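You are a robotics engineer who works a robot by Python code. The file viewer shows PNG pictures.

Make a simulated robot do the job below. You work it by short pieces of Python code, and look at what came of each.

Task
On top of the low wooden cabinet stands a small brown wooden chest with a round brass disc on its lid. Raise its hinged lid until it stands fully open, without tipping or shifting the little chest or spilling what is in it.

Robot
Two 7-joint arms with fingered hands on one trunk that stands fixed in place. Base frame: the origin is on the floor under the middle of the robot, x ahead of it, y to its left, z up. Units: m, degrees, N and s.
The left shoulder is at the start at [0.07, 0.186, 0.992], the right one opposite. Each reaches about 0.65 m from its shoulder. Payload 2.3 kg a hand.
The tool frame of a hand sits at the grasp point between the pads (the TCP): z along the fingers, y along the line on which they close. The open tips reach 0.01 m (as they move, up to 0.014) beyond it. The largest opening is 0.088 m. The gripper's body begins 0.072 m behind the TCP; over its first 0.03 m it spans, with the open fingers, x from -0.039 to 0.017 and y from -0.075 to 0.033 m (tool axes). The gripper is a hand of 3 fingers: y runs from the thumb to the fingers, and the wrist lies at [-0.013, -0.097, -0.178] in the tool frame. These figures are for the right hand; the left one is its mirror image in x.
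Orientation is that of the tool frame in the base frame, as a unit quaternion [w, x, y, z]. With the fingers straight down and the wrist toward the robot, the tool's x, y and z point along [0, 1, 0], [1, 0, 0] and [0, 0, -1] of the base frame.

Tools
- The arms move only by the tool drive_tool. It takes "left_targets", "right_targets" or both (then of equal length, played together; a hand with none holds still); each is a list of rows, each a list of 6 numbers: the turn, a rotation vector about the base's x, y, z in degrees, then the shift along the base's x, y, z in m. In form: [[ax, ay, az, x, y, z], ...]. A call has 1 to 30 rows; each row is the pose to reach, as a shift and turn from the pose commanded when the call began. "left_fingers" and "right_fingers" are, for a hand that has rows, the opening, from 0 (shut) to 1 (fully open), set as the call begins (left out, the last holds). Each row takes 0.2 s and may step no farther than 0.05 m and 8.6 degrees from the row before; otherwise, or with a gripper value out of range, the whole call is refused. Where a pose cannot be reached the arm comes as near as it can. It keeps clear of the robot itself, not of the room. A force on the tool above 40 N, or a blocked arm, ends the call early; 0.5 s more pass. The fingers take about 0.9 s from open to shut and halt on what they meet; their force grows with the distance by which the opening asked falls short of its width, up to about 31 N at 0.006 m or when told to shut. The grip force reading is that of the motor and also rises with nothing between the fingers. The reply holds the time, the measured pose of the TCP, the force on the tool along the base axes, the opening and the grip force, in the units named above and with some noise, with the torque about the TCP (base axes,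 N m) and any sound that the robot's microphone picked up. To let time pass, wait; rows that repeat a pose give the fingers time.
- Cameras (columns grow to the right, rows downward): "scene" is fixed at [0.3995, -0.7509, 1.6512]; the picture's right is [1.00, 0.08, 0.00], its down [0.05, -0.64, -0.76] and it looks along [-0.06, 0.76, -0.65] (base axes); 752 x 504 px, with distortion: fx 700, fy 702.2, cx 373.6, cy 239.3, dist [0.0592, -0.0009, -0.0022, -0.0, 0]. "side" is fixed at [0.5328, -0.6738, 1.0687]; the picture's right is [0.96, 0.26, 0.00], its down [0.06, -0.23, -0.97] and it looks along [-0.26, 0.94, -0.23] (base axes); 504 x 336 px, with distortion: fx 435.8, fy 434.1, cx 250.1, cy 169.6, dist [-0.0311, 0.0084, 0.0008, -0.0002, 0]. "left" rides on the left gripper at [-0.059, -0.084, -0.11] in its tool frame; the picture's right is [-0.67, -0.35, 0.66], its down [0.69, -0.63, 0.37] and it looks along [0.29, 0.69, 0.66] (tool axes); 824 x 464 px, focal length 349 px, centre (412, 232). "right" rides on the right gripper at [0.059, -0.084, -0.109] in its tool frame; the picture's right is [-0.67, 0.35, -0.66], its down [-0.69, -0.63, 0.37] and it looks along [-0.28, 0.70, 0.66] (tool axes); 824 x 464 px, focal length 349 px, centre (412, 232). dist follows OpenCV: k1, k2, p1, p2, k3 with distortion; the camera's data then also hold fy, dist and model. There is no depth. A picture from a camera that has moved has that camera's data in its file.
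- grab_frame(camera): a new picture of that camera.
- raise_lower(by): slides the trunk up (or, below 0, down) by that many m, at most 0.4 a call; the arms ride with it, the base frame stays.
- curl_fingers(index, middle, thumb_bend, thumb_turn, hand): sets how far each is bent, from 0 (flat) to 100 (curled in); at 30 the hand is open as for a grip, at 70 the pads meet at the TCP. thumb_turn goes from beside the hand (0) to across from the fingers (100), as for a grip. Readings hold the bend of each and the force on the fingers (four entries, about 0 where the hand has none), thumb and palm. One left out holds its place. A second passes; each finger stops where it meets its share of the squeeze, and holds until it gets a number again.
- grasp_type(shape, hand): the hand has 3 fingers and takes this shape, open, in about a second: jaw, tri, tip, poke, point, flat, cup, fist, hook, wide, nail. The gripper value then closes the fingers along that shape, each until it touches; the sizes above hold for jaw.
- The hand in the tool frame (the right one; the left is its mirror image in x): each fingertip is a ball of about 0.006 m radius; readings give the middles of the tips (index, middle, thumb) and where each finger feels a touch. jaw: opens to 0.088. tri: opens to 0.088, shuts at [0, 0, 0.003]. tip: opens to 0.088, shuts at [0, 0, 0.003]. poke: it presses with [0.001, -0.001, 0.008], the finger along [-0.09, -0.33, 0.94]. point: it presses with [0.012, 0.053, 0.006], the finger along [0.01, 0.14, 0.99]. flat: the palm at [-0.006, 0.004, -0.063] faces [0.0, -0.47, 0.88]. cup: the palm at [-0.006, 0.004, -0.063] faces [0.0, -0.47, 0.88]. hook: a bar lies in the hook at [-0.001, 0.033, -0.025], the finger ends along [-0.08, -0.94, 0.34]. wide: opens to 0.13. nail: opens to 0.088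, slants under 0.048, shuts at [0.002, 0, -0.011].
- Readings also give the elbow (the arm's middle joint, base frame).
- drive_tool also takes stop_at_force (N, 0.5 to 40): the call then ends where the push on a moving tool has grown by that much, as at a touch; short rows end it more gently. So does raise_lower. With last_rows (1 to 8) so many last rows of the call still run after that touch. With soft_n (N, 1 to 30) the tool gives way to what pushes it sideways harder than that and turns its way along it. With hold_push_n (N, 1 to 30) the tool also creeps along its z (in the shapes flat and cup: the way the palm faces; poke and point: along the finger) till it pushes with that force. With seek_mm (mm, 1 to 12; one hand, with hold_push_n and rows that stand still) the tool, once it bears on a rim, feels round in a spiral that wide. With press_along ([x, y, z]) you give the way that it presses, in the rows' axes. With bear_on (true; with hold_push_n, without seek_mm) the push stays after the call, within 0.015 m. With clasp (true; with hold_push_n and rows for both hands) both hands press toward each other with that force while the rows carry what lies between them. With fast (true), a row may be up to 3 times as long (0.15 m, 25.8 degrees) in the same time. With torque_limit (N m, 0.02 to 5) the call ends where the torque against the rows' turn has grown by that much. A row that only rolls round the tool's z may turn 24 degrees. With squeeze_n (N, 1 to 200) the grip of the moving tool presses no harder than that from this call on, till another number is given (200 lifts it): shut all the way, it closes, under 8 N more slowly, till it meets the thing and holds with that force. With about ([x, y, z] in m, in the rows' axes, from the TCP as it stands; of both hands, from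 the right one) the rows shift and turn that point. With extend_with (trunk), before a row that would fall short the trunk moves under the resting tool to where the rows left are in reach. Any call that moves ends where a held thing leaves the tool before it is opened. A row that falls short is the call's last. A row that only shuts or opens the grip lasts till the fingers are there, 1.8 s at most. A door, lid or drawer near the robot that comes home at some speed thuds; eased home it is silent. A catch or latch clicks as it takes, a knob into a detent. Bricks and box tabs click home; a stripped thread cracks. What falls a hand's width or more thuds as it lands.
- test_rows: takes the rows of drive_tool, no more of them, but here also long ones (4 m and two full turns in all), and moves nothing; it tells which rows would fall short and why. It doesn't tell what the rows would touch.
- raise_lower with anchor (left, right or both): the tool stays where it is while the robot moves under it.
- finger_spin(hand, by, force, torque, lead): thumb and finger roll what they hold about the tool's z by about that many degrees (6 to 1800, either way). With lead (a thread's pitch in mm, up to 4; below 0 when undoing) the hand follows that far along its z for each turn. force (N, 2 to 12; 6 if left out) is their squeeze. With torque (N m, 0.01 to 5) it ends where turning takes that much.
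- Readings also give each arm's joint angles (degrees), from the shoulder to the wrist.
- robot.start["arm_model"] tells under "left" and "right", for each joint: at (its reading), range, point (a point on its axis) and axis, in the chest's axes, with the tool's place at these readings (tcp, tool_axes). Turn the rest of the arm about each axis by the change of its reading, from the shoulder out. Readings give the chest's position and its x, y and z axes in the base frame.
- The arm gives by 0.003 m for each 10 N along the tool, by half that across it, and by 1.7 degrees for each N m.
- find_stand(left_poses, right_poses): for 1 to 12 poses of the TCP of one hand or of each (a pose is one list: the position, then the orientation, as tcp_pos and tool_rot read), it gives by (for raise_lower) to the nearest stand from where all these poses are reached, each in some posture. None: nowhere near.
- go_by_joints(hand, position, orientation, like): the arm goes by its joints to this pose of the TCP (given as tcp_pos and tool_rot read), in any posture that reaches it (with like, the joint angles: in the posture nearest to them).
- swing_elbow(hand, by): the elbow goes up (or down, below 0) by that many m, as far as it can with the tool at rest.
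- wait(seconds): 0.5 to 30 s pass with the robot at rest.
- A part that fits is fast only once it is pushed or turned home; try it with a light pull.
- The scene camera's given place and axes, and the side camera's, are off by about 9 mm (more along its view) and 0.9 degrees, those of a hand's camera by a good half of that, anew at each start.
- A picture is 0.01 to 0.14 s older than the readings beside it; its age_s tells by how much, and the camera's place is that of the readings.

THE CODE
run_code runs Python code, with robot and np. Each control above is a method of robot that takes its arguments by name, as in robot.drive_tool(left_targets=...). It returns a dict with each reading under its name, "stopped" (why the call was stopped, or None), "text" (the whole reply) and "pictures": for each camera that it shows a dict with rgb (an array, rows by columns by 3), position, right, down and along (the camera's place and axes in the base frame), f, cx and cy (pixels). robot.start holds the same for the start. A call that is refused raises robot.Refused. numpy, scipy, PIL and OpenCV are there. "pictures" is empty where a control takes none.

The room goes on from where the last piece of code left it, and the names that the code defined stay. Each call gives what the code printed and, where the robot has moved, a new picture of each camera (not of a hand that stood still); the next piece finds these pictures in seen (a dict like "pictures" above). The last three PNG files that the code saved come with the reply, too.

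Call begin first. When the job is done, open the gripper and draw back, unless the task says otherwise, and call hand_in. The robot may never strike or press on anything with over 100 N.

Request:
begin()

```text
The code runs in /workdir/runs/start0.
time: 0.0
left_tcp_pos: [0.3758, 0.2557, 1.0753]
left_tool_rot: [0.001, 0.706, 0.708, -0.002]
left_wrist_force: [-0.2, 0.5, -0.3]
left_torque: [0.0, 0.01, 0.0]
left_finger_gap: 0.0877
left_gripper_force: 0.0
left_shape: jaw
left_bend: [30.0, 30.0, 30.0, 97.0]
left_finger forces: [0.1, 0.0, 0.0, 0.0, 0.1, 0.0]
left_fingertips: [[-0.0047, 0.049, 0.0024], [0.0088, 0.0495, 0.003], [-0.0003, -0.0501, 0.001]]
left_joint angles: [161.8, 53.9, 61.3, 90.5, 109.6, 90.3, -148.4]
left_elbow: [0.1285, 0.3583, 1.1314]
right_tcp_pos: [0.4519, -0.1112, 0.8951]
right_tool_rot: [0.0, 0.707, 0.707, -0.002]
right_wrist_force: [-0.5, -0.1, 0.6]
right_torque: [-0.01, 0.0, -0.01]
right_finger_gap: 0.0876
right_gripper_force: 0.1
right_shape: jaw
right_bend: [30.0, 30.0, 30.0, 97.0]
right_finger forces: [0.0, 0.0, 0.0, 0.0, 0.1, 0.0]
right_fingertips: [[0.0053, 0.049, 0.0024], [-0.0082, 0.0501, 0.0029], [0.0001, -0.05, 0.0011]]
right_joint angles: [156.4, -0.6, 14.9, 107.0, -44.9, -18.1, 51.3]
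right_elbow: [0.1825, -0.1762, 1.1929]
trunk travel left (down, up): [-0.55, 0.29]
chest position: [0.0032, 0.0022, 0.9927]
chest axes: [[1.0, 0.0004, -0.0039], [-0.0004, 1.0, -0.0016], [0.0039, 0.0016, 1.0]]
at 0 s; pictures: scene, right, left, side
```

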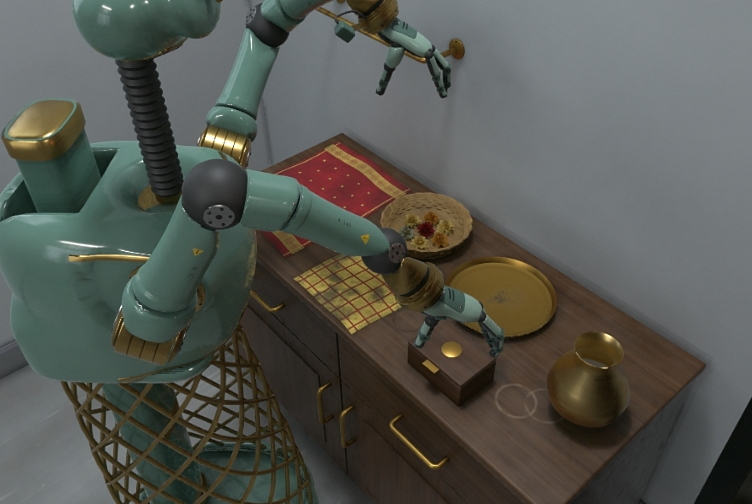

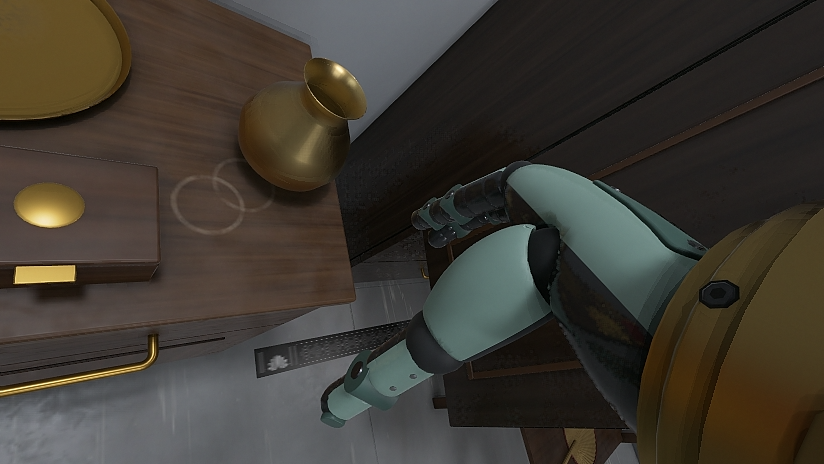

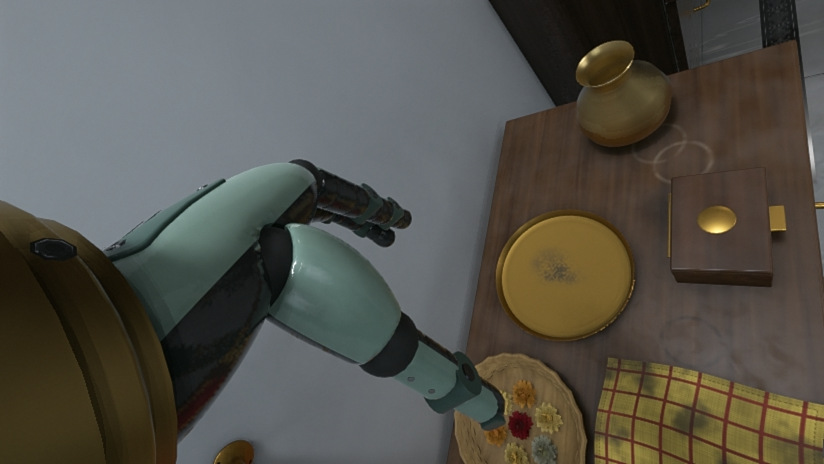

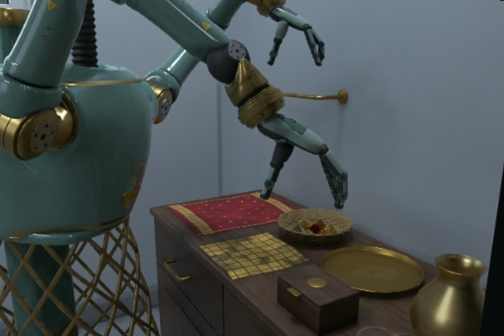

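```python
from PIL import Image
import json
print(robot.start.keys())
P=robot.start['pictures']
for k,v in P.items():
    print(k,{a:(b if a!='rgb' else b.shape) for a,b in v.items()})
def crop(p,box,s,name):
    im=Image.fromarray(p['rgb']).crop(box); im=im.resize((im.width*s,im.height*s),Image.BICUBIC); im.save(name)
crop(P['scene'],(390,310,530,420),7,'a.png')
crop(P['left'],(650,150,810,300),6,'b.png')
crop(P['right'],(0,130,200,310),5,'c.png')
print(robot.start['arm_model'])
```

```text
dict_keys(['stopped', 'text', 'time', 'left_tcp_pos', 'left_tool_rot', 'left_wrist_force', 'left_torque', 'left_finger_gap', 'left_gripper_force', 'left_shape', 'left_bend', 'left_finger forces', 'left_fingertips', 'left_joint angles', 'left_elbow', 'right_tcp_pos', 'right_tool_rot', 'right_wrist_force', 'right_torque', 'right_finger_gap', 'right_gripper_force', 'right_shape', 'right_bend', 'right_finger forces', 'right_fingertips', 'right_joint angles', 'right_elbow', 'trunk travel left (down, up)', 'chest position', 'chest axes', 'pictures', 'arm_model'])
scene {'position': array([ 0.3995, -0.7509,  1.6512]), 'right': array([0.997, 0.078, 0.   ]), 'down': array([ 0.0503, -0.6438, -0.7636]), 'along': array([-0.0595,  0.7612, -0.6457]), 'f': 700.0, 'cx': 373.6, 'cy': 239.3, 'fy': 702.2, 'dist': array([ 0.0592, -0.0009, -0.0022, -0.    ,  0.    ]), 'model': 'radial', 'age_s': 0.104, 'rgb': (504, 752, 3)}
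right {'position': array([ 0.3675, -0.0508,  1.0058]), 'right': array([ 0.3499, -0.6682,  0.6565]), 'down': array([-0.6296, -0.6867, -0.3634]), 'along': array([ 0.6937, -0.2862, -0.6609]), 'f': 348.7, 'cx': 412.0, 'cy': 232.0, 'age_s': 0.106, 'rgb': (464, 824, 3)}
left {'position': array([0.2918, 0.197 , 1.1854]), 'right': array([-0.3479, -0.6707, -0.6551]), 'down': array([-0.6313,  0.6842, -0.3652]), 'along': array([ 0.6931,  0.2865, -0.6614]), 'f': 348.7, 'cx': 412.0, 'cy': 232.0, 'age_s': 0.109, 'rgb': (464, 824, 3)}
side {'position': array([ 0.5328, -0.6738,  1.0687]), 'right': array([0.9649, 0.2628, 0.    ]), 'down': array([ 0.0616, -0.2262, -0.9721]), 'along': array([-0.2555,  0.938 , -0.2344]), 'f': 435.8, 'cx': 250.1, 'cy': 169.6, 'fy': 434.1, 'dist': array([-0.0311,  0.0084,  0.0008, -0.0002,  0.    ]), 'model': 'radial', 'age_s': 0.108, 'rgb': (336, 504, 3)}
{'left': {'at': [161.79, 53.86, 61.3, 90.47, 109.56, 90.26, -148.4], 'range': [[-66.0, 170.0], [-23.0, 147.0], [-147.0, 147.0], [2.0, 144.0], [-164.0, 164.0], [-115.0, 115.0], [-172.0, 172.0]], 'point': [[0.0661, 0.1306, 0.0002], [0.0661, 0.1843, 0.0003], [0.0786, 0.2397, 0.0389], [0.1234, 0.357, 0.141], [0.1732, 0.34, 0.1892], [0.27, 0.2646, 0.2639], [0.3034, 0.2647, 0.2202]], 'axis': [[0.0, -1.0, -0.0016], [-0.9511, -0.0005, 0.3089], [-0.1822, -0.8066, -0.5623], [0.7145, 0.2843, -0.6393], [-0.674, 0.5248, -0.5199], [0.4161, 0.8512, 0.3199], [-0.6074, -0.0017, 0.7944]], 'slides': [False, False, False, False, False, False, False], 'tcp': [0.3682, 0.2523, 0.0867], 'tool_axes': [[-0.0003, 1.0, 0.0019], [1.0, 0.0003, 0.007], [0.007, 0.0019, -1.0]]}, 'right': {'at': [156.4, -0.56, 14.89, 107.0, -44.87, -18.09, 51.29], 'range': [[-66.0, 170.0], [-23.0, 147.0], [-147.0, 147.0], [2.0, 144.0], [-164.0, 164.0], [-115.0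, 115.0], [-172.0, 172.0]], 'point': [[0.0661, -0.1338, -0.0002], [0.0661, -0.1875, -0.0003], [0.0934, -0.187, 0.0627], [0.1773, -0.1797, 0.2008], [0.2415, -0.1613, 0.1754], [0.3465, -0.1263, 0.0839], [0.3799, -0.1262, 0.0402]], 'axis': [[0.0, -1.0, -0.0016], [0.9179, 0.0006, -0.3968], [0.3968, 0.0083, 0.9179], [-0.2397, 0.9662, 0.0949], [0.7314, 0.244, -0.6368], [0.6203, -0.6261, 0.4725], [0.6072, 0.002, -0.7945]], 'slides': [False, False, False, False, False, False, False], 'tcp': [0.4446, -0.1132, -0.0932], 'tool_axes': [[-0.0004, 1.0, 0.0022], [1.0, 0.0004, 0.0068], [0.0068, 0.0022, -1.0]]}}
at 0 s; pictures: a.png, b.png, c.png
```

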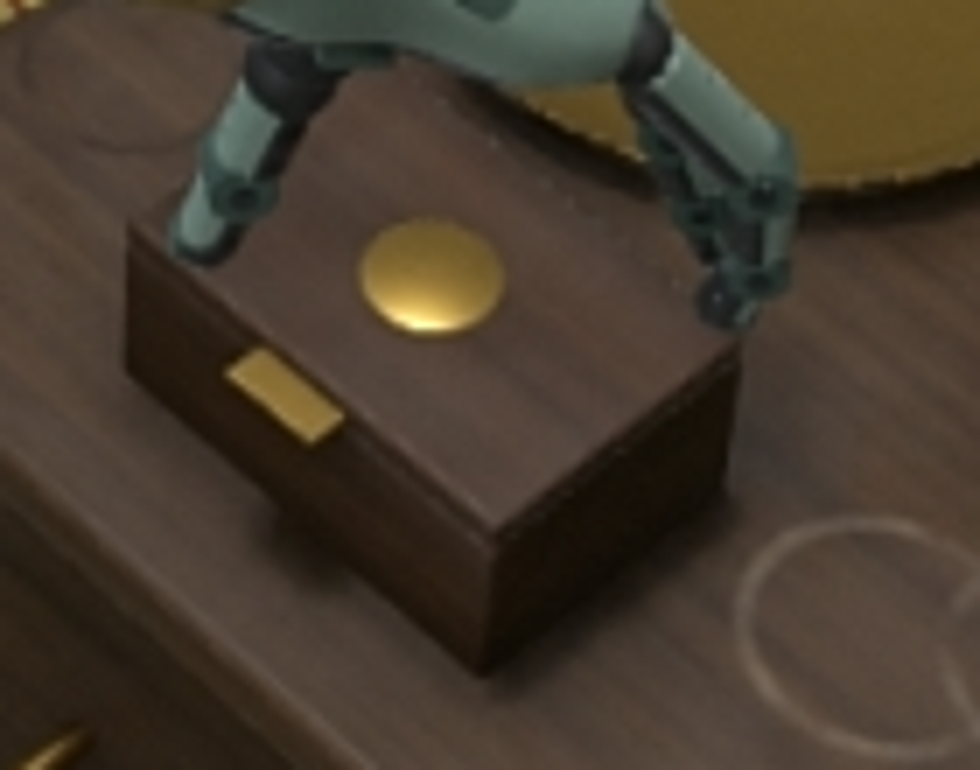

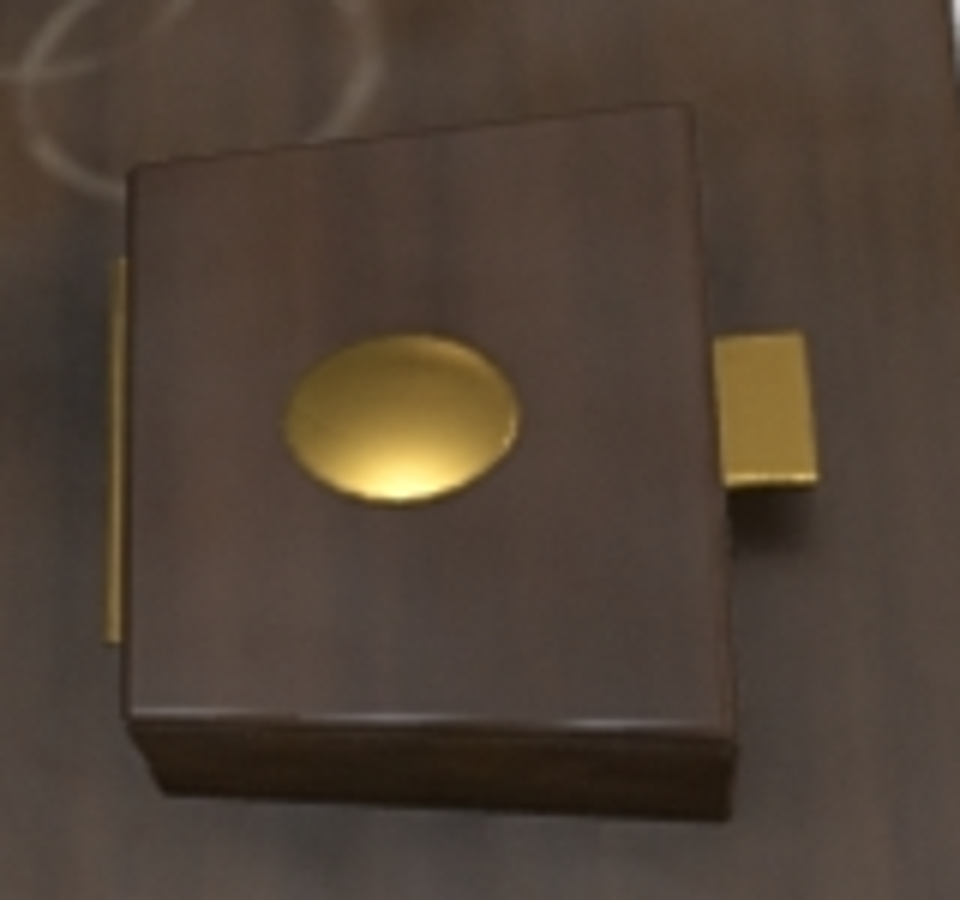

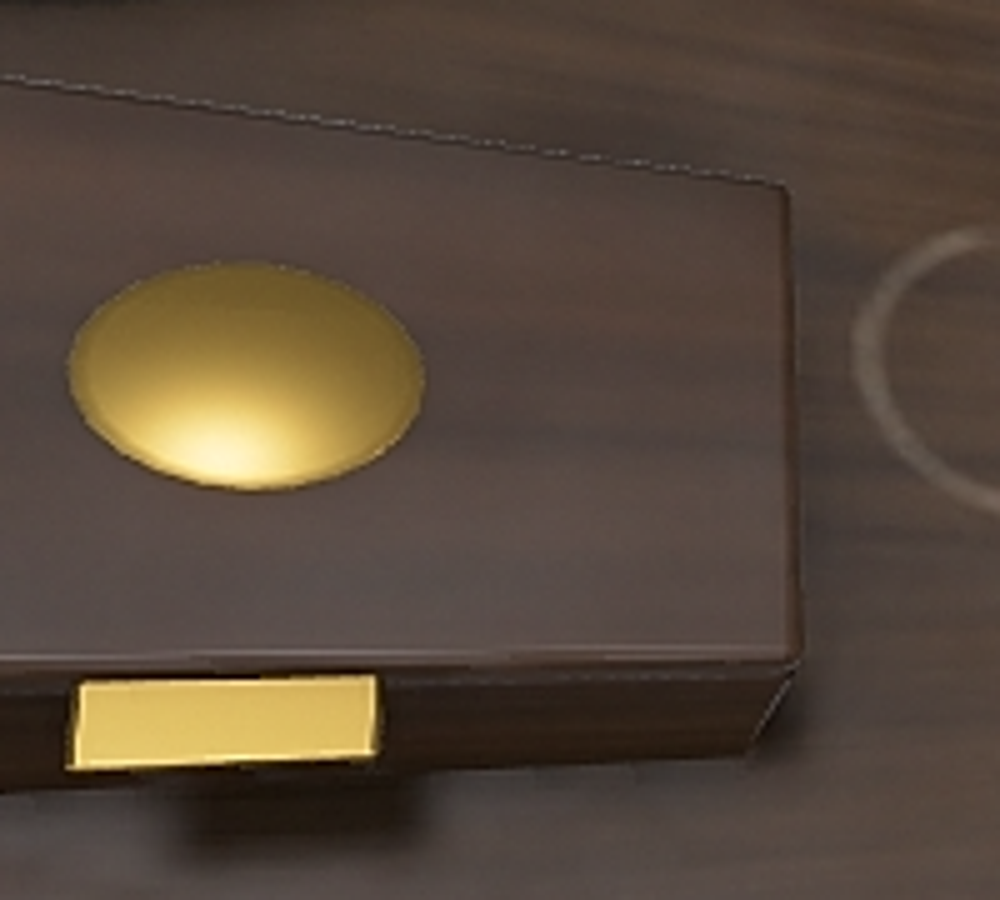

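```python
import cv2
from scipy.spatial.transform import Rotation as Rot
np.set_printoptions(precision=4,suppress=True)
def ray(p,uv):
    fy=p.get('fy',p['f'])
    K=np.array([[p['f'],0,p['cx']],[0,fy,p['cy']],[0,0,1.]])
    d=np.array(p.get('dist',np.zeros(5)),float)
    n=cv2.undistortPoints(np.array([[uv]],float),K,d)[0,0]
    v=n[0]*np.array(p['right'])+n[1]*np.array(p['down'])+np.array(p['along'])
    return np.array(p['position']),v/np.linalg.norm(v)
def proj(p,X):
    X=np.atleast_2d(X)-np.array(p['position'])
    c=np.stack([X@p['right'],X@p['down'],X@p['along']],1)
    fy=p.get('fy',p['f'])
    K=np.array([[p['f'],0,p['cx']],[0,fy,p['cy']],[0,0,1.]])
    return cv2.projectPoints(c,np.zeros(3),np.zeros(3),K,np.array(p.get('dist',np.zeros(5)),float))[0][:,0]
def tri(obs):
    A=np.zeros((3,3));b=np.zeros(3);rs=[]
    for p,uv in obs:
        o,v=ray(p,uv);M=np.eye(3)-np.outer(v,v);A+=M;b+=M@o;rs.append((o,M))
    X=np.linalg.solve(A,b)
    return X,np.array([np.linalg.norm(M@(X-o)) for o,M in rs])
def onz(p,uv,z):
    o,v=ray(p,uv);return o+v*(z-o[2])/v[2]
S=lambda x,y:(P['scene'],(390+x/7-.5,310+y/7-.5))
L=lambda x,y:(P['left'],(650+x/6-.5,150+y/6-.5))
R_=lambda x,y:(P['right'],(x/5-.5,130+y/5-.5))
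pts={'FR':[S(497,532),L(692,103),R_(800,655)],'BR':[S(740,340),L(131,170),R_(788,186)],'FL':[S(130,225),L(732,730)],
'tabLin':[S(263,348),L(724,480),R_(78,683)],'tabLout':[S(226,376),L(817,478),R_(72,765)],'tabRout':[S(311,443),L(803,333),R_(378,755)],'tabRin':[S(346,415),L(716,338),R_(376,677)],
'disc':[S(432,277),L(402,418),R_(246,376)],'FRbot':[S(484,678),R_(750,757)],'FLbot':[S(125,368),L(730,820)]}
for k,o in pts.items():
    print(k,*tri(o), tri(o[1:])[0] if len(o)>2 else '')
crop(P['side'],(260,255,380,336),8,'a.png')
```

```text
FR [ 0.476  -0.0067  0.6996] [0.0133 0.0063 0.009 ] [ 0.4757 -0.0115  0.6822]
BR [0.5362 0.0538 0.698 ] [0.0164 0.0061 0.0116] [0.5372 0.0497 0.6801]
FL [0.3895 0.084  0.7075] [0.0063 0.0063] 
tabLin [0.4214 0.045  0.6997] [0.0117 0.0061 0.0099] [0.421  0.0418 0.678 ]
tabLout [0.4134 0.037  0.699 ] [0.0104 0.0059 0.0089] [0.4131 0.0337 0.678 ]
tabRout [0.4333 0.0178 0.6988] [0.0116 0.0061 0.0092] [0.4332 0.0136 0.6777]
tabRin [0.4409 0.0258 0.6995] [0.0125 0.0062 0.0096] [0.4406 0.0218 0.679 ]
disc [0.4612 0.0663 0.7026] [0.0144 0.0061 0.0111] [0.4612 0.0633 0.6824]
FRbot [ 0.4774 -0.0126  0.656 ] [0.0108 0.0108] 
FLbot [0.3893 0.0838 0.6522] [0.0069 0.0069]
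at 0 s; pictures: a.png
```

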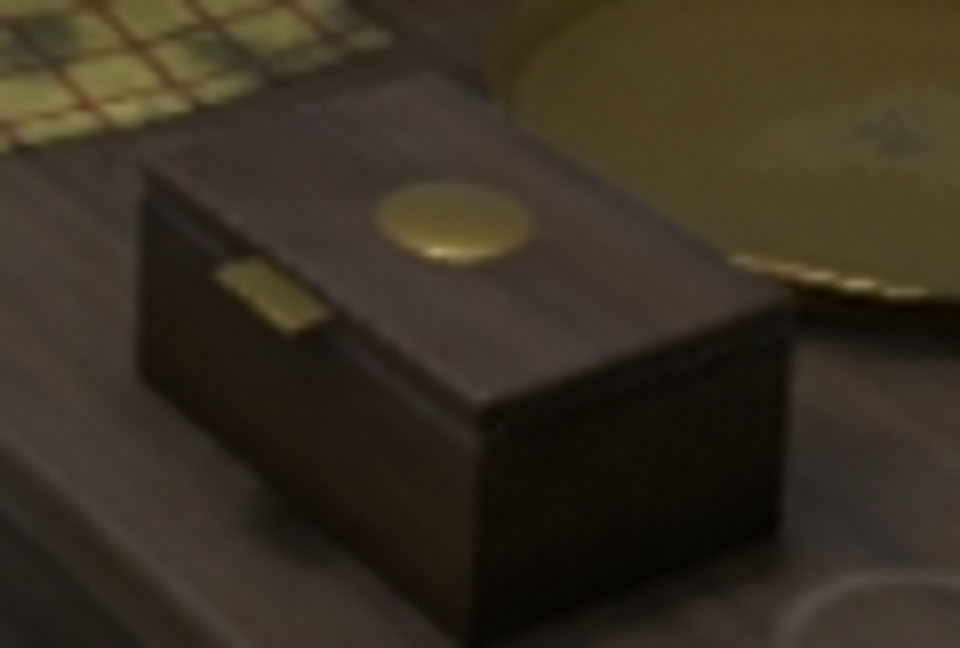

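```python
Z=np.array([0,0,1.])
def q2R(q): return Rot.from_quat([q[1],q[2],q[3],q[0]])
def R2q(R):
    x,y,z,w=R.as_quat(); return [w,x,y,z]
def ori(phi,head=44):
    u=np.array([np.cos(np.radians(head)),np.sin(np.radians(head)),0]);f=np.radians(phi)
    z=np.cos(f)*u-np.sin(f)*Z;y=np.sin(f)*u+np.cos(f)*Z
    return Rot.from_matrix(np.stack([np.cross(y,z),y,z],1))
last=robot.start
def pose(h='right'): return np.array(last[h+'_tcp_pos']),q2R(last[h+'_tool_rot'])
def rows_to(p,R,h='right',step=0.03,ang=6,frm=None):
    p0,R0=frm or pose(h)
    rv=(R*R0.inv()).as_rotvec(degrees=True);d=np.array(p)-p0
    n=int(max(1,np.ceil(np.linalg.norm(d)/step),np.ceil(np.linalg.norm(rv)/ang)))
    return [list(np.r_[rv,d]*(i+1)/n) for i in range(n)]
u=np.array([np.cos(np.radians(44)),np.sin(np.radians(44)),0])
tab=np.array([0.427,0.031,0.69]);hinge=tab+0.094*u
poses=[]
for th,phi in [(0,30),(30,45),(60,70),(90,90),(110,105)]:
    p=hinge+0.094*(-np.cos(np.radians(th))*u+np.sin(np.radians(th))*Z)
    poses.append(list(p)+R2q(ori(phi)))
    print(th,robot.test_rows(right_targets=rows_to(p,ori(phi),step=.04,ang=8))['text'])
print(robot.find_stand(right_poses=poses))
```

```text
0 every row is in reach
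right fingertips at the last pose, as now bent (base frame): [[0.441, 0.053, 0.733], [0.451, 0.044, 0.733], [0.408, 0.014, 0.647]]
30 every row is in reach
right fingertips at the last pose, as now bent (base frame): [[0.457, 0.068, 0.771], [0.468, 0.059, 0.771], [0.41, 0.016, 0.702]]
60 every row is in reach
right fingertips at the last pose, as now bent (base frame): [[0.489, 0.1, 0.788], [0.5, 0.09, 0.787], [0.426, 0.031, 0.754]]
90 every row is in reach
right fingertips at the last pose, as now bent (base frame): [[0.525, 0.134, 0.783], [0.535, 0.125, 0.782], [0.457, 0.062, 0.784]]
110 right hand would fall short: row 6, 7 (row 6: joint 2 at its end (1 is at the shoulder); short by 0.019 m and 3.0 degrees; no clear posture reaches the last pose from here; it does with the tool turned by [21.0, -22.0, 0.0] degrees about the base axes; with extend_with the robot looks for a place from which the rows are in reach)
right fingertips at the last pose, as now bent (base frame): [[0.546, 0.155, 0.765], [0.557, 0.145, 0.764], [0.481, 0.085, 0.791]]
{'stopped': None, 'text': 'by: None', 'by': None, 'pictures': {}}
at 0 s; pictures: scene, side
```

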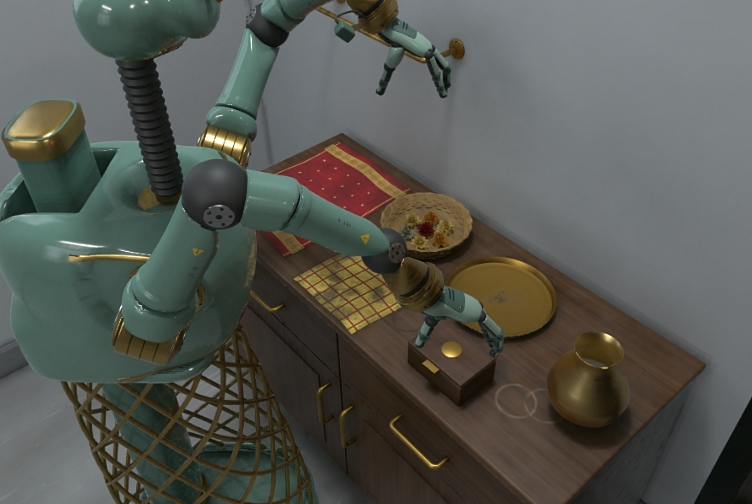

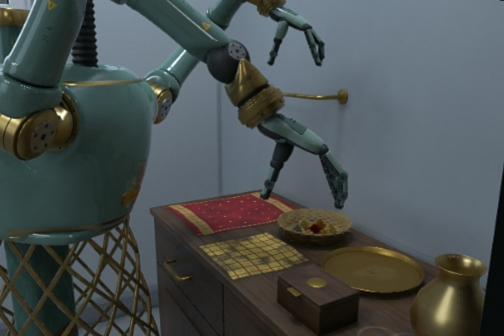

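```python
views=[dict(P['right'],tcp=pose())]
def go(p,R,h='right',step=0.03,ang=6,**kw):
    global last
    rows=rows_to(p,R,h,step,ang)
    t=robot.test_rows(**{h+'_targets':rows})['text']
    if 'every row' not in t: print(t); return None
    last=robot.drive_tool(**{h+'_targets':rows},**kw)
    print(last['stopped'],np.array(last[h+'_tcp_pos']),last[h+'_wrist_force'],last[h+'_joint angles'],last[h+'_elbow'])
    return last
def snap(cam='right'):
    global last
    last=robot.wait(seconds=0.5)
    r=robot.grab_frame(camera=cam)
    p=r['pictures'][cam]
    return dict(p,tcp=pose(cam if cam in('left','right') else 'right'))
go([0.47,0.0,0.85],ori(85))
views.append(snap());Image.fromarray(views[-1]['rgb']).save('a.png')
go([0.42,-0.02,0.80],ori(60))
views.append(snap())
print(last['text'])
```

```text
None [0.4686 0.0011 0.8523] [0.0, -0.4, 0.5] [129.2, 11.7, 39.9, 92.5, -58.0, -15.4, 16.1] [0.2552, -0.218, 1.1212]
None [ 0.4202 -0.0187  0.8006] [0.8, -1.2, -0.4] [128.0, -5.5, 6.4, 123.5, -36.4, 62.7, 1.2] [0.2665, -0.1617, 1.1122]
time: 5.2
left_tcp_pos: [0.3762, 0.2558, 1.0751]
left_tool_rot: [0.0, 0.706, 0.708, -0.002]
left_wrist_force: [-0.8, 0.3, 0.7]
left_mean force: [-0.26, 0.67, -0.11]
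left_torque: [0.03, 0.0, 0.0]
left_finger_gap: 0.0877
left_gripper_force: 0.1
left_shape: jaw
left_bend: [30.0, 30.0, 30.0, 97.0]
left_finger forces: [0.0, 0.0, 0.0, 0.1, 0.0, 0.0]
left_fingertips: [[-0.0047, 0.049, 0.0024], [0.0088, 0.0495, 0.003], [-0.0003, -0.0501, 0.001]]
left_joint angles: [161.7, 53.9, 61.3, 90.4, 109.6, 90.2, -148.4]
left_elbow: [0.1275, 0.36, 1.1337]
right_tcp_pos: [0.4203, -0.0186, 0.8007]
right_tool_rot: [0.101, 0.377, 0.89, 0.238]
right_wrist_force: [0.3, 0.2, 0.4]
right_mean force: [0.19, -0.09, -0.14]
right_torque: [0.03, 0.03, -0.03]
right_finger_gap: 0.0877
right_gripper_force: 0.1
right_shape: jaw
right_bend: [30.0, 30.0, 30.0, 97.0]
right_finger forces: [0.1, 0.0, 0.1, 0.0, 0.1, 0.0]
right_fingertips: [[0.0053, 0.049, 0.0024], [-0.0082, 0.0501, 0.0029], [0.0001, -0.05, 0.0011]]
right_joint angles: [128.1, -5.5, 6.4, 123.4, -36.4, 62.7, 1.2]
right_elbow: [0.2665, -0.1617, 1.1122]
trunk travel left (down, up): [-0.55, 0.29]
chest position: [0.0035, 0.0022, 0.9922]
chest axes: [[1.0, 0.0, -0.0041], [0.0, 1.0, -0.0018], [0.0041, 0.0018, 1.0]]
at 5 s; pictures: scene, right, side, a.png
```

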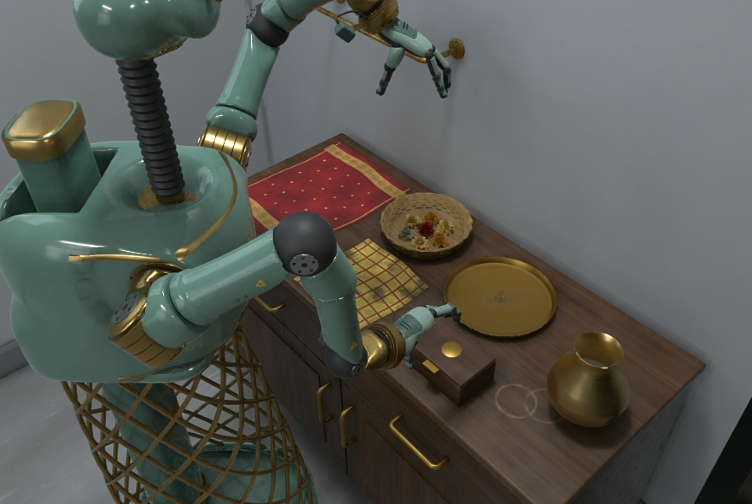

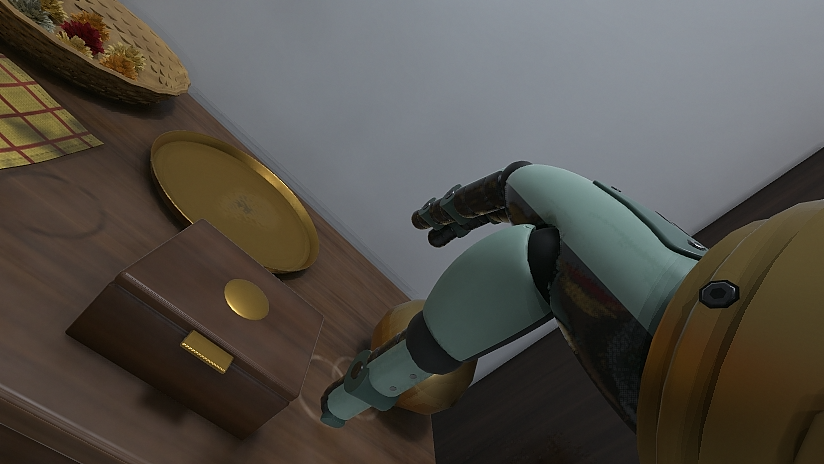

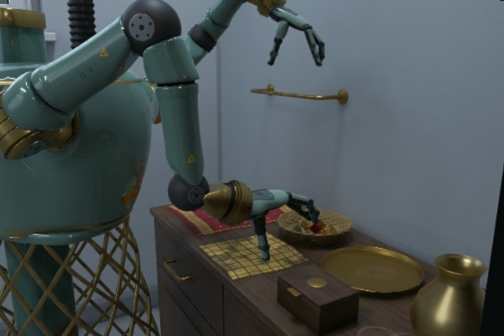

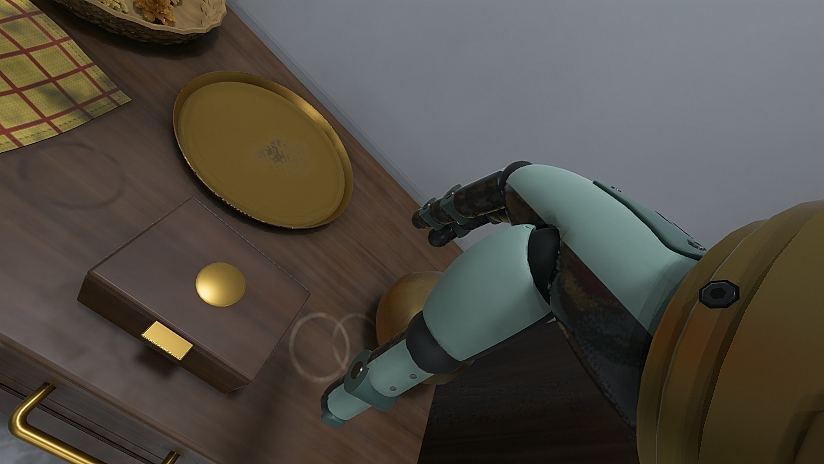

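```python
go([0.385,-0.02,0.765],ori(45),right_fingers=0.3)
views.append(snap())
crop(views[1],(60,180,330,410),4,'a.png')
crop(views[2],(55,205,340,450),4,'b.png')
print(last['right_fingertips'],last['right_finger_gap'],last['right_bend'])
```

```text
None [ 0.3834 -0.021   0.7633] [0.0, 0.3, 0.6] [104.4, -1.8, 4.1, 123.7, -40.1, 94.7, -15.4] [0.2976, -0.1772, 1.0259]
[[0.0043, 0.0123, 0.003], [-0.0092, 0.0169, 0.0025], [0.0014, -0.0089, -0.0002]] 0.0235 [67.0, 61.0, 63.0, 100.0]
at 7 s; pictures: scene, right, side, a.png, b.png
```

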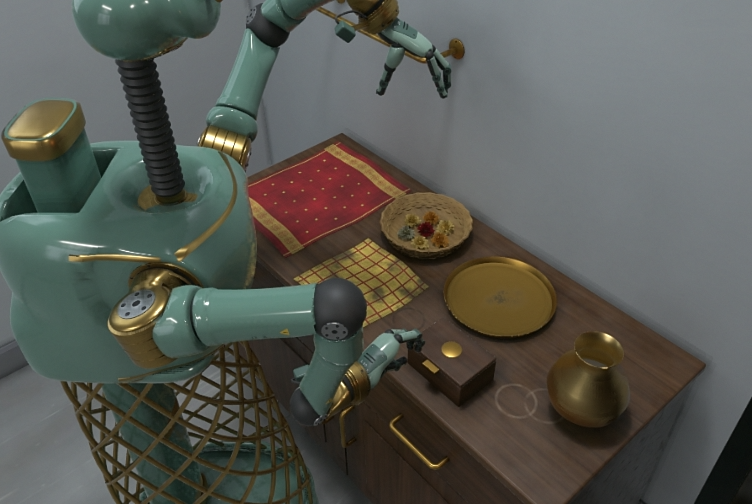

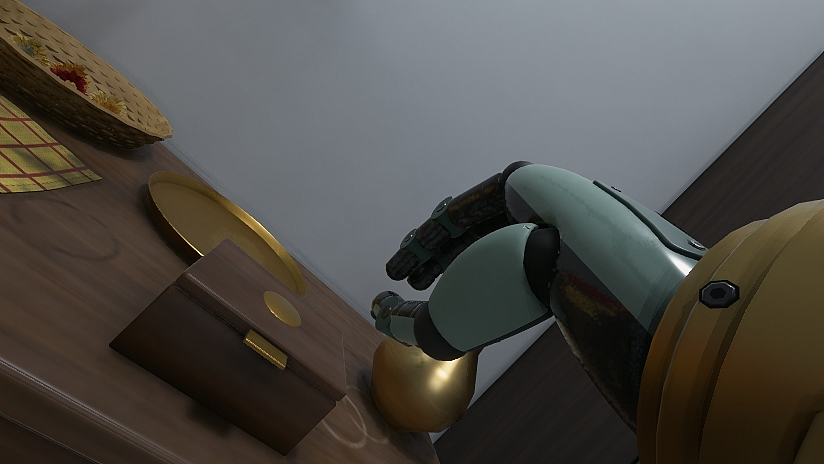

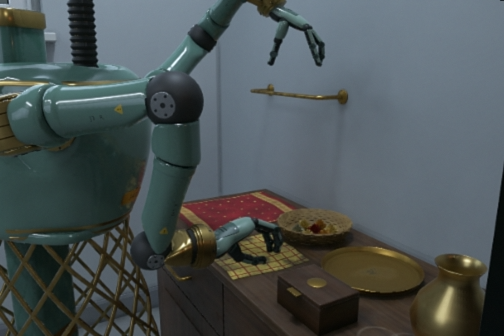

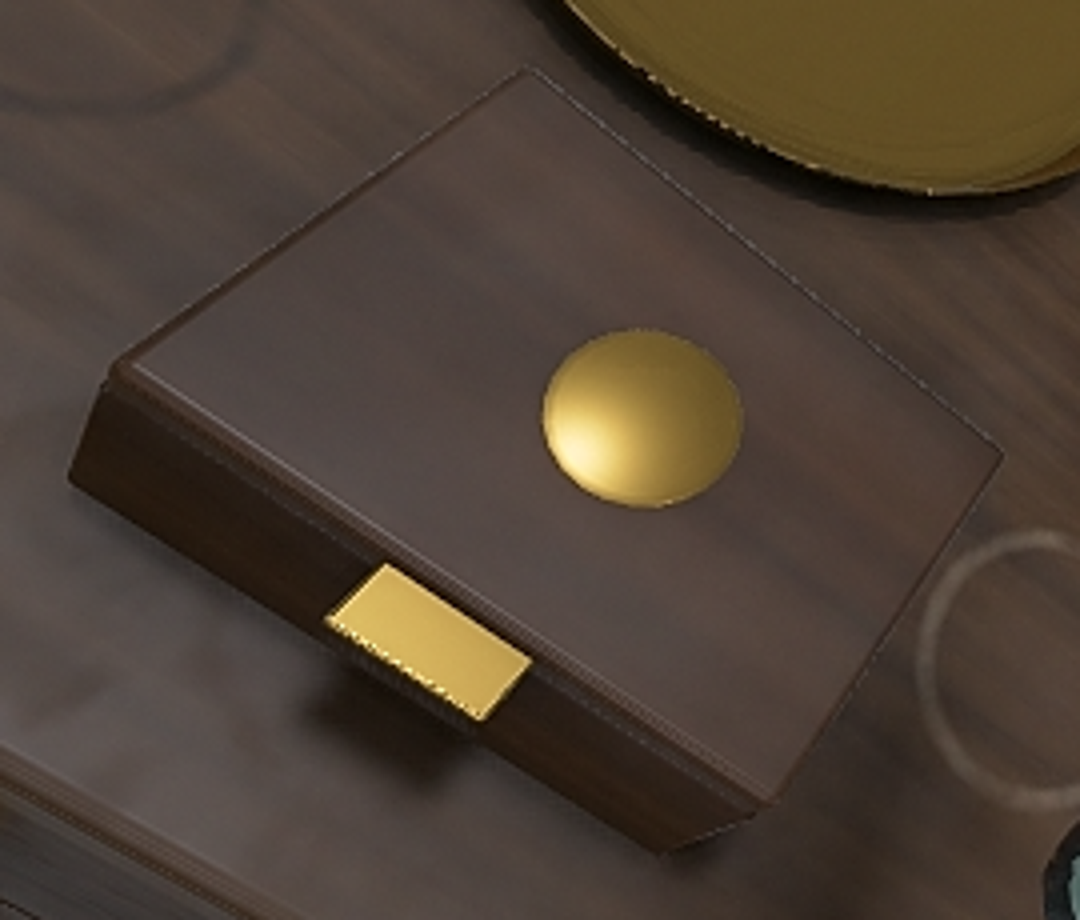

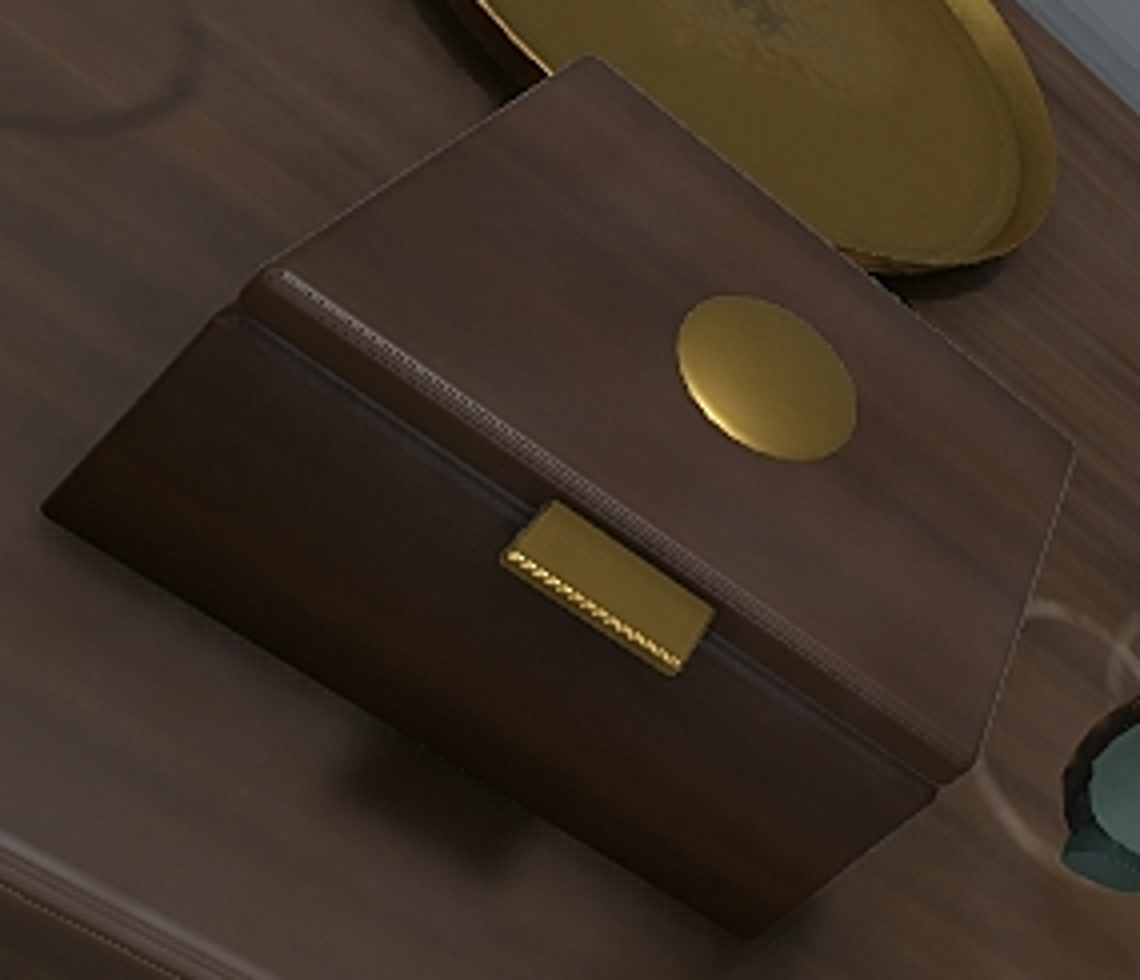

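```python
crop(views[3],(95,225,365,464),4,'a.png')
crop(views[3],(350,220,470,350),7,'b.png')
for v in views: print(v['position'],v['right'],v['along'],v['tcp'][0],v['tcp'][1].inv().apply(v['position']-v['tcp'][0]))
print(last['text'])
```

```text
[ 0.3675 -0.0508  1.0058] [ 0.3499 -0.6682  0.6565] [ 0.6937 -0.2862 -0.6609] [ 0.4519 -0.1112  0.8951] [ 0.0601 -0.0847 -0.1106]
[ 0.3607 -0.0217  0.9531] [ 0.6746 -0.2814  0.6824] [ 0.7366  0.3164 -0.5977] [ 0.4685 -0.0004  0.852 ] [ 0.0595 -0.0831 -0.1089]
[ 0.287  -0.0636  0.8531] [ 0.4472 -0.5001  0.7416] [ 0.868   0.4427 -0.2248] [ 0.4203 -0.0186  0.8007] [ 0.0604 -0.0839 -0.1089]
[ 0.244  -0.0742  0.7806] [ 0.3087 -0.6301  0.7125] [0.8868 0.4615 0.0239] [ 0.3837 -0.0209  0.7634] [ 0.0589 -0.085  -0.1094]
time: 6.8
left_tcp_pos: [0.3762, 0.2557, 1.0751]
left_tool_rot: [0.0, 0.706, 0.708, -0.002]
left_wrist_force: [0.0, 0.3, 0.5]
left_mean force: [0.16, 0.48, 0.24]
left_torque: [0.0, 0.01, 0.0]
left_finger_gap: 0.0877
left_gripper_force: 0.1
left_shape: jaw
left_bend: [30.0, 30.0, 30.0, 97.0]
left_finger forces: [0.1, 0.1, 0.0, 0.0, 0.0, 0.0]
left_fingertips: [[-0.0047, 0.049, 0.0024], [0.0088, 0.0495, 0.003], [-0.0003, -0.0501, 0.001]]
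left_joint angles: [161.7, 53.9, 61.3, 90.4, 109.6, 90.2, -148.4]
left_elbow: [0.1275, 0.36, 1.1337]
right_tcp_pos: [0.3837, -0.0209, 0.7634]
right_tool_rot: [0.15, 0.36, 0.851, 0.352]
right_wrist_force: [0.0, 1.0, 0.1]
right_mean force: [0.26, 0.23, -0.27]
right_torque: [0.01, 0.03, 0.0]
right_finger_gap: 0.0235
right_gripper_force: 0.0
right_shape: jaw
right_bend: [67.0, 61.0, 63.0, 100.0]
right_finger forces: [0.0, 0.0, 0.1, 0.0, 0.0, 0.1]
right_fingertips: [[0.0043, 0.0123, 0.003], [-0.0092, 0.0169, 0.0025], [0.0014, -0.0089, -0.0002]]
right_joint angles: [104.6, -1.8, 4.1, 123.7, -40.2, 94.4, -15.3]
right_elbow: [0.2966, -0.1734, 1.0273]
trunk travel left (down, up): [-0.55, 0.29]
chest position: [0.0034, 0.0021, 0.9922]
chest axes: [[1.0, 0.0, -0.0041], [0.0, 1.0, -0.0016], [0.0041, 0.0016, 1.0]]
at 7 s; pictures: a.png, b.png
```

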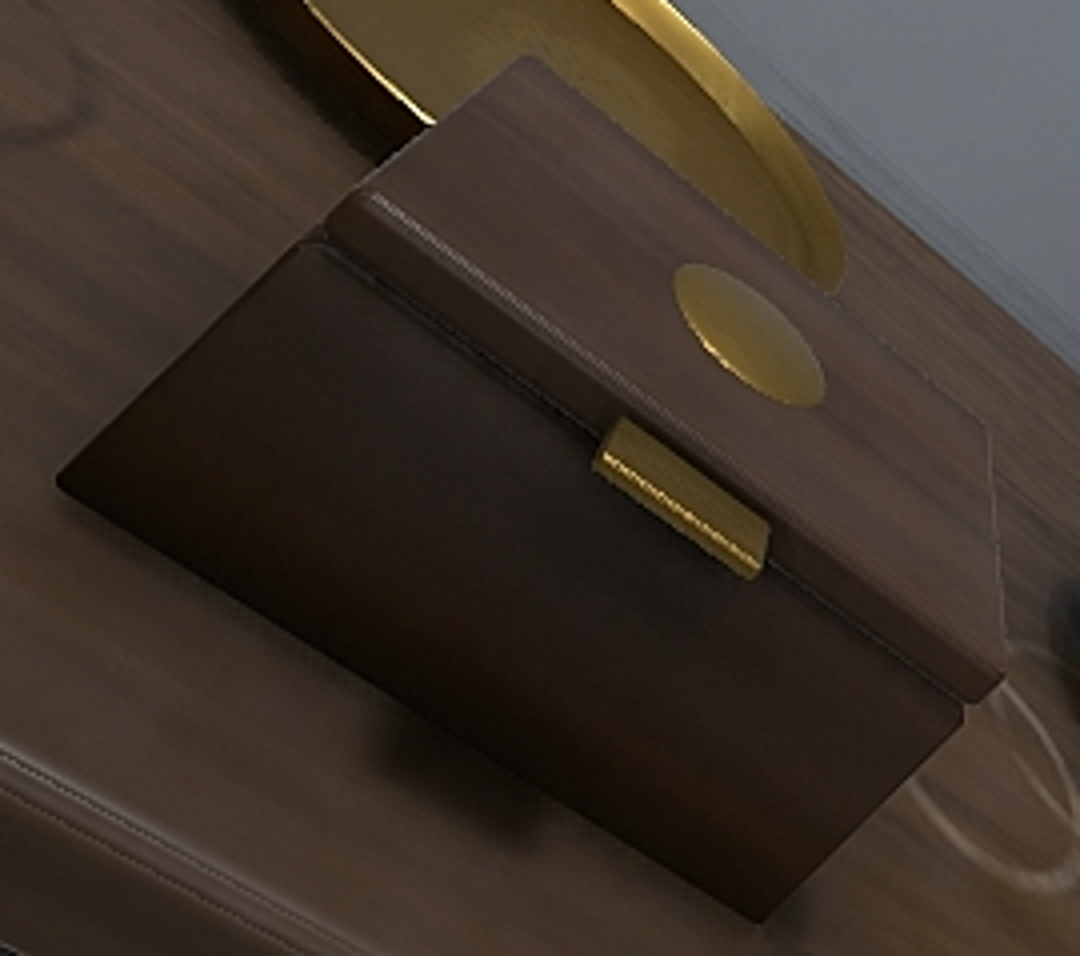

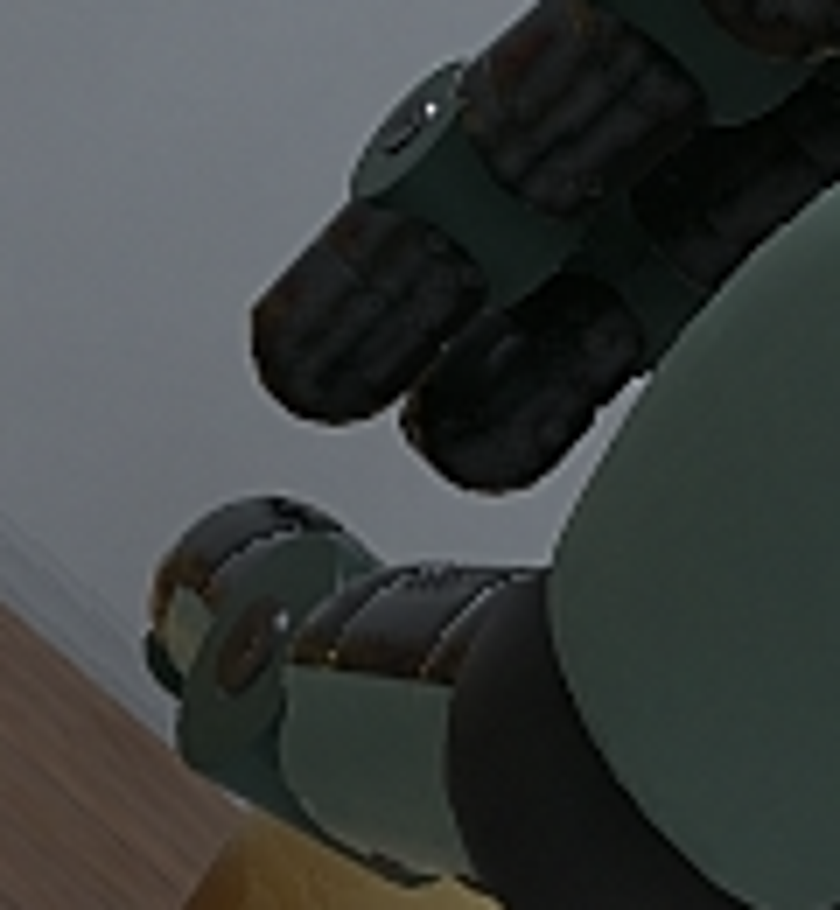

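```python
from scipy.optimize import least_squares
def C(v,x0,y0,s,d): return [(v,k,(x0+a/s-.5,y0+b/s-.5)) for k,(a,b) in d.items()]
cams={'scene':P['scene'],'side':P['side'],'left':P['left'],'r0':views[0],'r1':views[1],'r2':views[2],'r3':views[3]}
obs=C('scene',390,310,7,dict(FR=(497,532),BR=(741,340),FL=(128,225),tLi=(263,348),tLo=(226,376),tRo=(311,443),tRi=(346,415),disc=(432,277),FRb=(484,678),FLb=(125,368),BRb=(727,490)))
obs+=C('side',260,255,8,dict(FR=(482,408),BR=(795,298),FL=(143,165),BL=(435,70),tLi=(258,255),tLo=(214,271),tRo=(290,333),tRi=(333,315),disc=(455,224),FLb=(138,375),BRb=(780,530)))
obs+=C('left',650,150,6,dict(FR=(693,102),BR=(129,168),BL=(125,716),FL=(735,732),tRi=(716,338),tRo=(803,333),tLo=(817,480),tLi=(724,482),disc=(402,418),FLb=(730,820),BLb=(165,795)))
obs+=C('r0',0,130,5,dict(BR=(790,184),FR=(803,655),tLi=(78,683),tRi=(377,676),tRo=(379,755),tLo=(72,765),disc=(246,376),FRb=(750,757)))
obs+=C('r1',60,180,4,dict(BL=(527,65),BR=(1005,455),FL=(119,360),FR=(776,802),tLi=(387,563),tRi=(532,660),tRo=(483,720),tLo=(326,620),disc=(642,418),FLb=(68,480),FRb=(665,856)))
obs+=C('r2',55,205,4,dict(BL=(590,51),BR=(1078,447),FL=(268,266),FR=(978,762),tLi=(555,499),tRi=(717,610),tRo=(681,668),tLo=(507,553),disc=(767,378),FLb=(39,512),FRb=(748,942),FLs=(228,309),FRs=(942,790)))
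obs+=C('r3',95,225,4,dict(BL=(526,52),BR=(988,420),FL=(360,186),FR=(1008,676),tLi=(624,416),tRi=(772,528),tRo=(761,568),tLo=(600,455),disc=(749,337),FLb=(54,483),FRb=(762,925),FLs=(314,234),FRs=(968,706)))
def model(b):
    x,y,hd,zt,zs,zb,W,D,tw,tl,tz=b
    u=np.array([np.cos(hd),np.sin(hd),0]);l=np.array([-np.sin(hd),np.cos(hd),0]);o=np.array([x,y,0])
    f=lambda a,c,z:o+a*u+c*l+z*Z
    return dict(FL=f(0,W/2,zt),FR=f(0,-W/2,zt),BL=f(D,W/2,zt),BR=f(D,-W/2,zt),FLb=f(0,W/2,zb),FRb=f(0,-W/2,zb),BLb=f(D,W/2,zb),BRb=f(D,-W/2,zb),FLs=f(0,W/2,zs),FRs=f(0,-W/2,zs),
      tLi=f(0,tw/2,tz),tRi=f(0,-tw/2,tz),tLo=f(-tl,tw/2,tz),tRo=f(-tl,-tw/2,tz),disc=f(D/2,0,zt+.0005))
def adj(p,e):
    M=np.stack([p['right'],p['down'],p['along']],1)
    M2=M@Rot.from_rotvec(e[3:]).as_matrix()
    return dict(p,position=np.array(p['position'])+M@e[:3],right=M2[:,0],down=M2[:,1],along=M2[:,2])
def res(x):
    m=model(x[:11]);E=x[11:35].reshape(4,6);N=x[35:].reshape(4,6);r=[]
    cc={k:adj(p,E[{'scene':0,'side':1,'left':2}.get(k,3)]+(N[int(k[1])] if k[1].isdigit() else 0)) for k,p in cams.items()}
    for c,k,uv in obs: r+=list((proj(cc[c],m[k])[0]-uv)/0.7)
    for i,s in enumerate([1,1,.6,.6]): r+=list(E[i,:3]/(.007*s))+list(E[i,3:]/(np.radians(.7)*s))
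    r+=list((N[:,:3]/.0005).ravel())+list((N[:,3:]/.002).ravel())
    return np.array(r)
x0=np.r_[.431,.036,np.radians(44),.70,.693,.645,.126,.087,.028,.012,.696,np.zeros(48)]
sol=least_squares(res,x0,x_scale=0.01)
B=sol.x[:11];E=sol.x[11:35].reshape(4,6)
sd=np.sqrt(np.diag(np.linalg.inv(sol.jac.T@sol.jac)))
print(B,np.degrees(B[2]));print(sd[:11]);print(E);print(np.sqrt(np.mean(sol.fun[:2*len(obs)]**2)))
v=adj(views[3],E[3]);p,R=views[3]['tcp']
print(proj(v,p+R.apply(last['right_fingertips'])),proj(views[3],p+R.apply(last['right_fingertips'])))
```

```text
[0.428  0.034  0.7908 0.6782 0.6691 0.6188 0.1285 0.0883 0.0292 0.0123
 0.674 ] 45.31133207686071
[0.0011 0.0014 0.004  0.0014 0.0014 0.0015 0.0006 0.0005 0.0002 0.0002
 0.0014]
[[-0.0001  0.0053  0.0069 -0.0153 -0.0094  0.012 ]
 [ 0.0024 -0.0019  0.0027 -0.0013 -0.0016  0.0004]
 [-0.0033  0.0036 -0.0048 -0.005   0.0008 -0.001 ]
 [ 0.0017  0.0015 -0.0082 -0.0008  0.0047  0.0008]]
0.7959378000006797
[[399.9773 264.7309]
 [422.5751 275.9371]
 [391.0344 301.295 ]] [[404.7787 270.1696]
 [428.372  281.7606]
 [395.6469 309.4337]]
at 7 s; pictures: none, as the robot has not moved
```

```python
hd=np.degrees(B[2]);u=np.array([np.cos(B[2]),np.sin(B[2]),0]);l=np.array([-u[1],u[0],0]);O=np.array([B[0],B[1],0])
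loc=lambda X:np.stack([(np.array(X)-O)@u,(np.array(X)-O)@l,np.array(X)[...,2]],-1)
wld=lambda a,c,z:O+a*u+c*l+z*Z
lc=adj(P['left'],E[2])
for z in(.669,.674):print([loc(onz(lc,(650+a/6-.5,150+b/6-.5),z)) for a,b in[(117,260),(113,643)]])
last=robot.curl_fingers(hand='right',index=54,middle=52,thumb_bend=63,thumb_turn=100)
print(last['right_fingertips'],last['right_bend'])
tips=np.array(last['right_fingertips'])
def thumb_pose(X,phi):
    R=ori(phi,hd);return X-R.apply(tips[2]),R
go(*thumb_pose(wld(-0.05,0,0.69),38))
views.append(snap())
print(loc(pose()[0]+pose()[1].apply(last['right_fingertips'])))
sd_=robot.grab_frame(camera='side')['pictures']['side']
crop(sd_,(150,200,380,336),5,'a.png')
crop(views[-1],(180,130,520,400),3,'b.png')
```

```text
[array([ 0.0919, -0.0455,  0.669 ]), array([0.0916, 0.0451, 0.669 ])]
[array([ 0.0912, -0.043 ,  0.674 ]), array([0.0909, 0.0467, 0.674 ])]
[[0.0049, 0.0232, 0.0035], [-0.0092, 0.0257, 0.004], [-0.0001, -0.0141, 0.0018]] [54.0, 52.0, 62.0, 100.0]
None [0.3966 0.0042 0.7   ] [-0.1, 0.4, -0.2] [83.7, -3.9, 5.6, 97.7, -42.3, 95.6, -13.8] [0.2936, -0.1677, 0.9437]
[[-0.0245  0.0048  0.7173]
 [-0.0225 -0.0093  0.7189]
 [-0.0488 -0.0003  0.689 ]]
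at 10 s; pictures: scene, right, side, a.png, b.png
```

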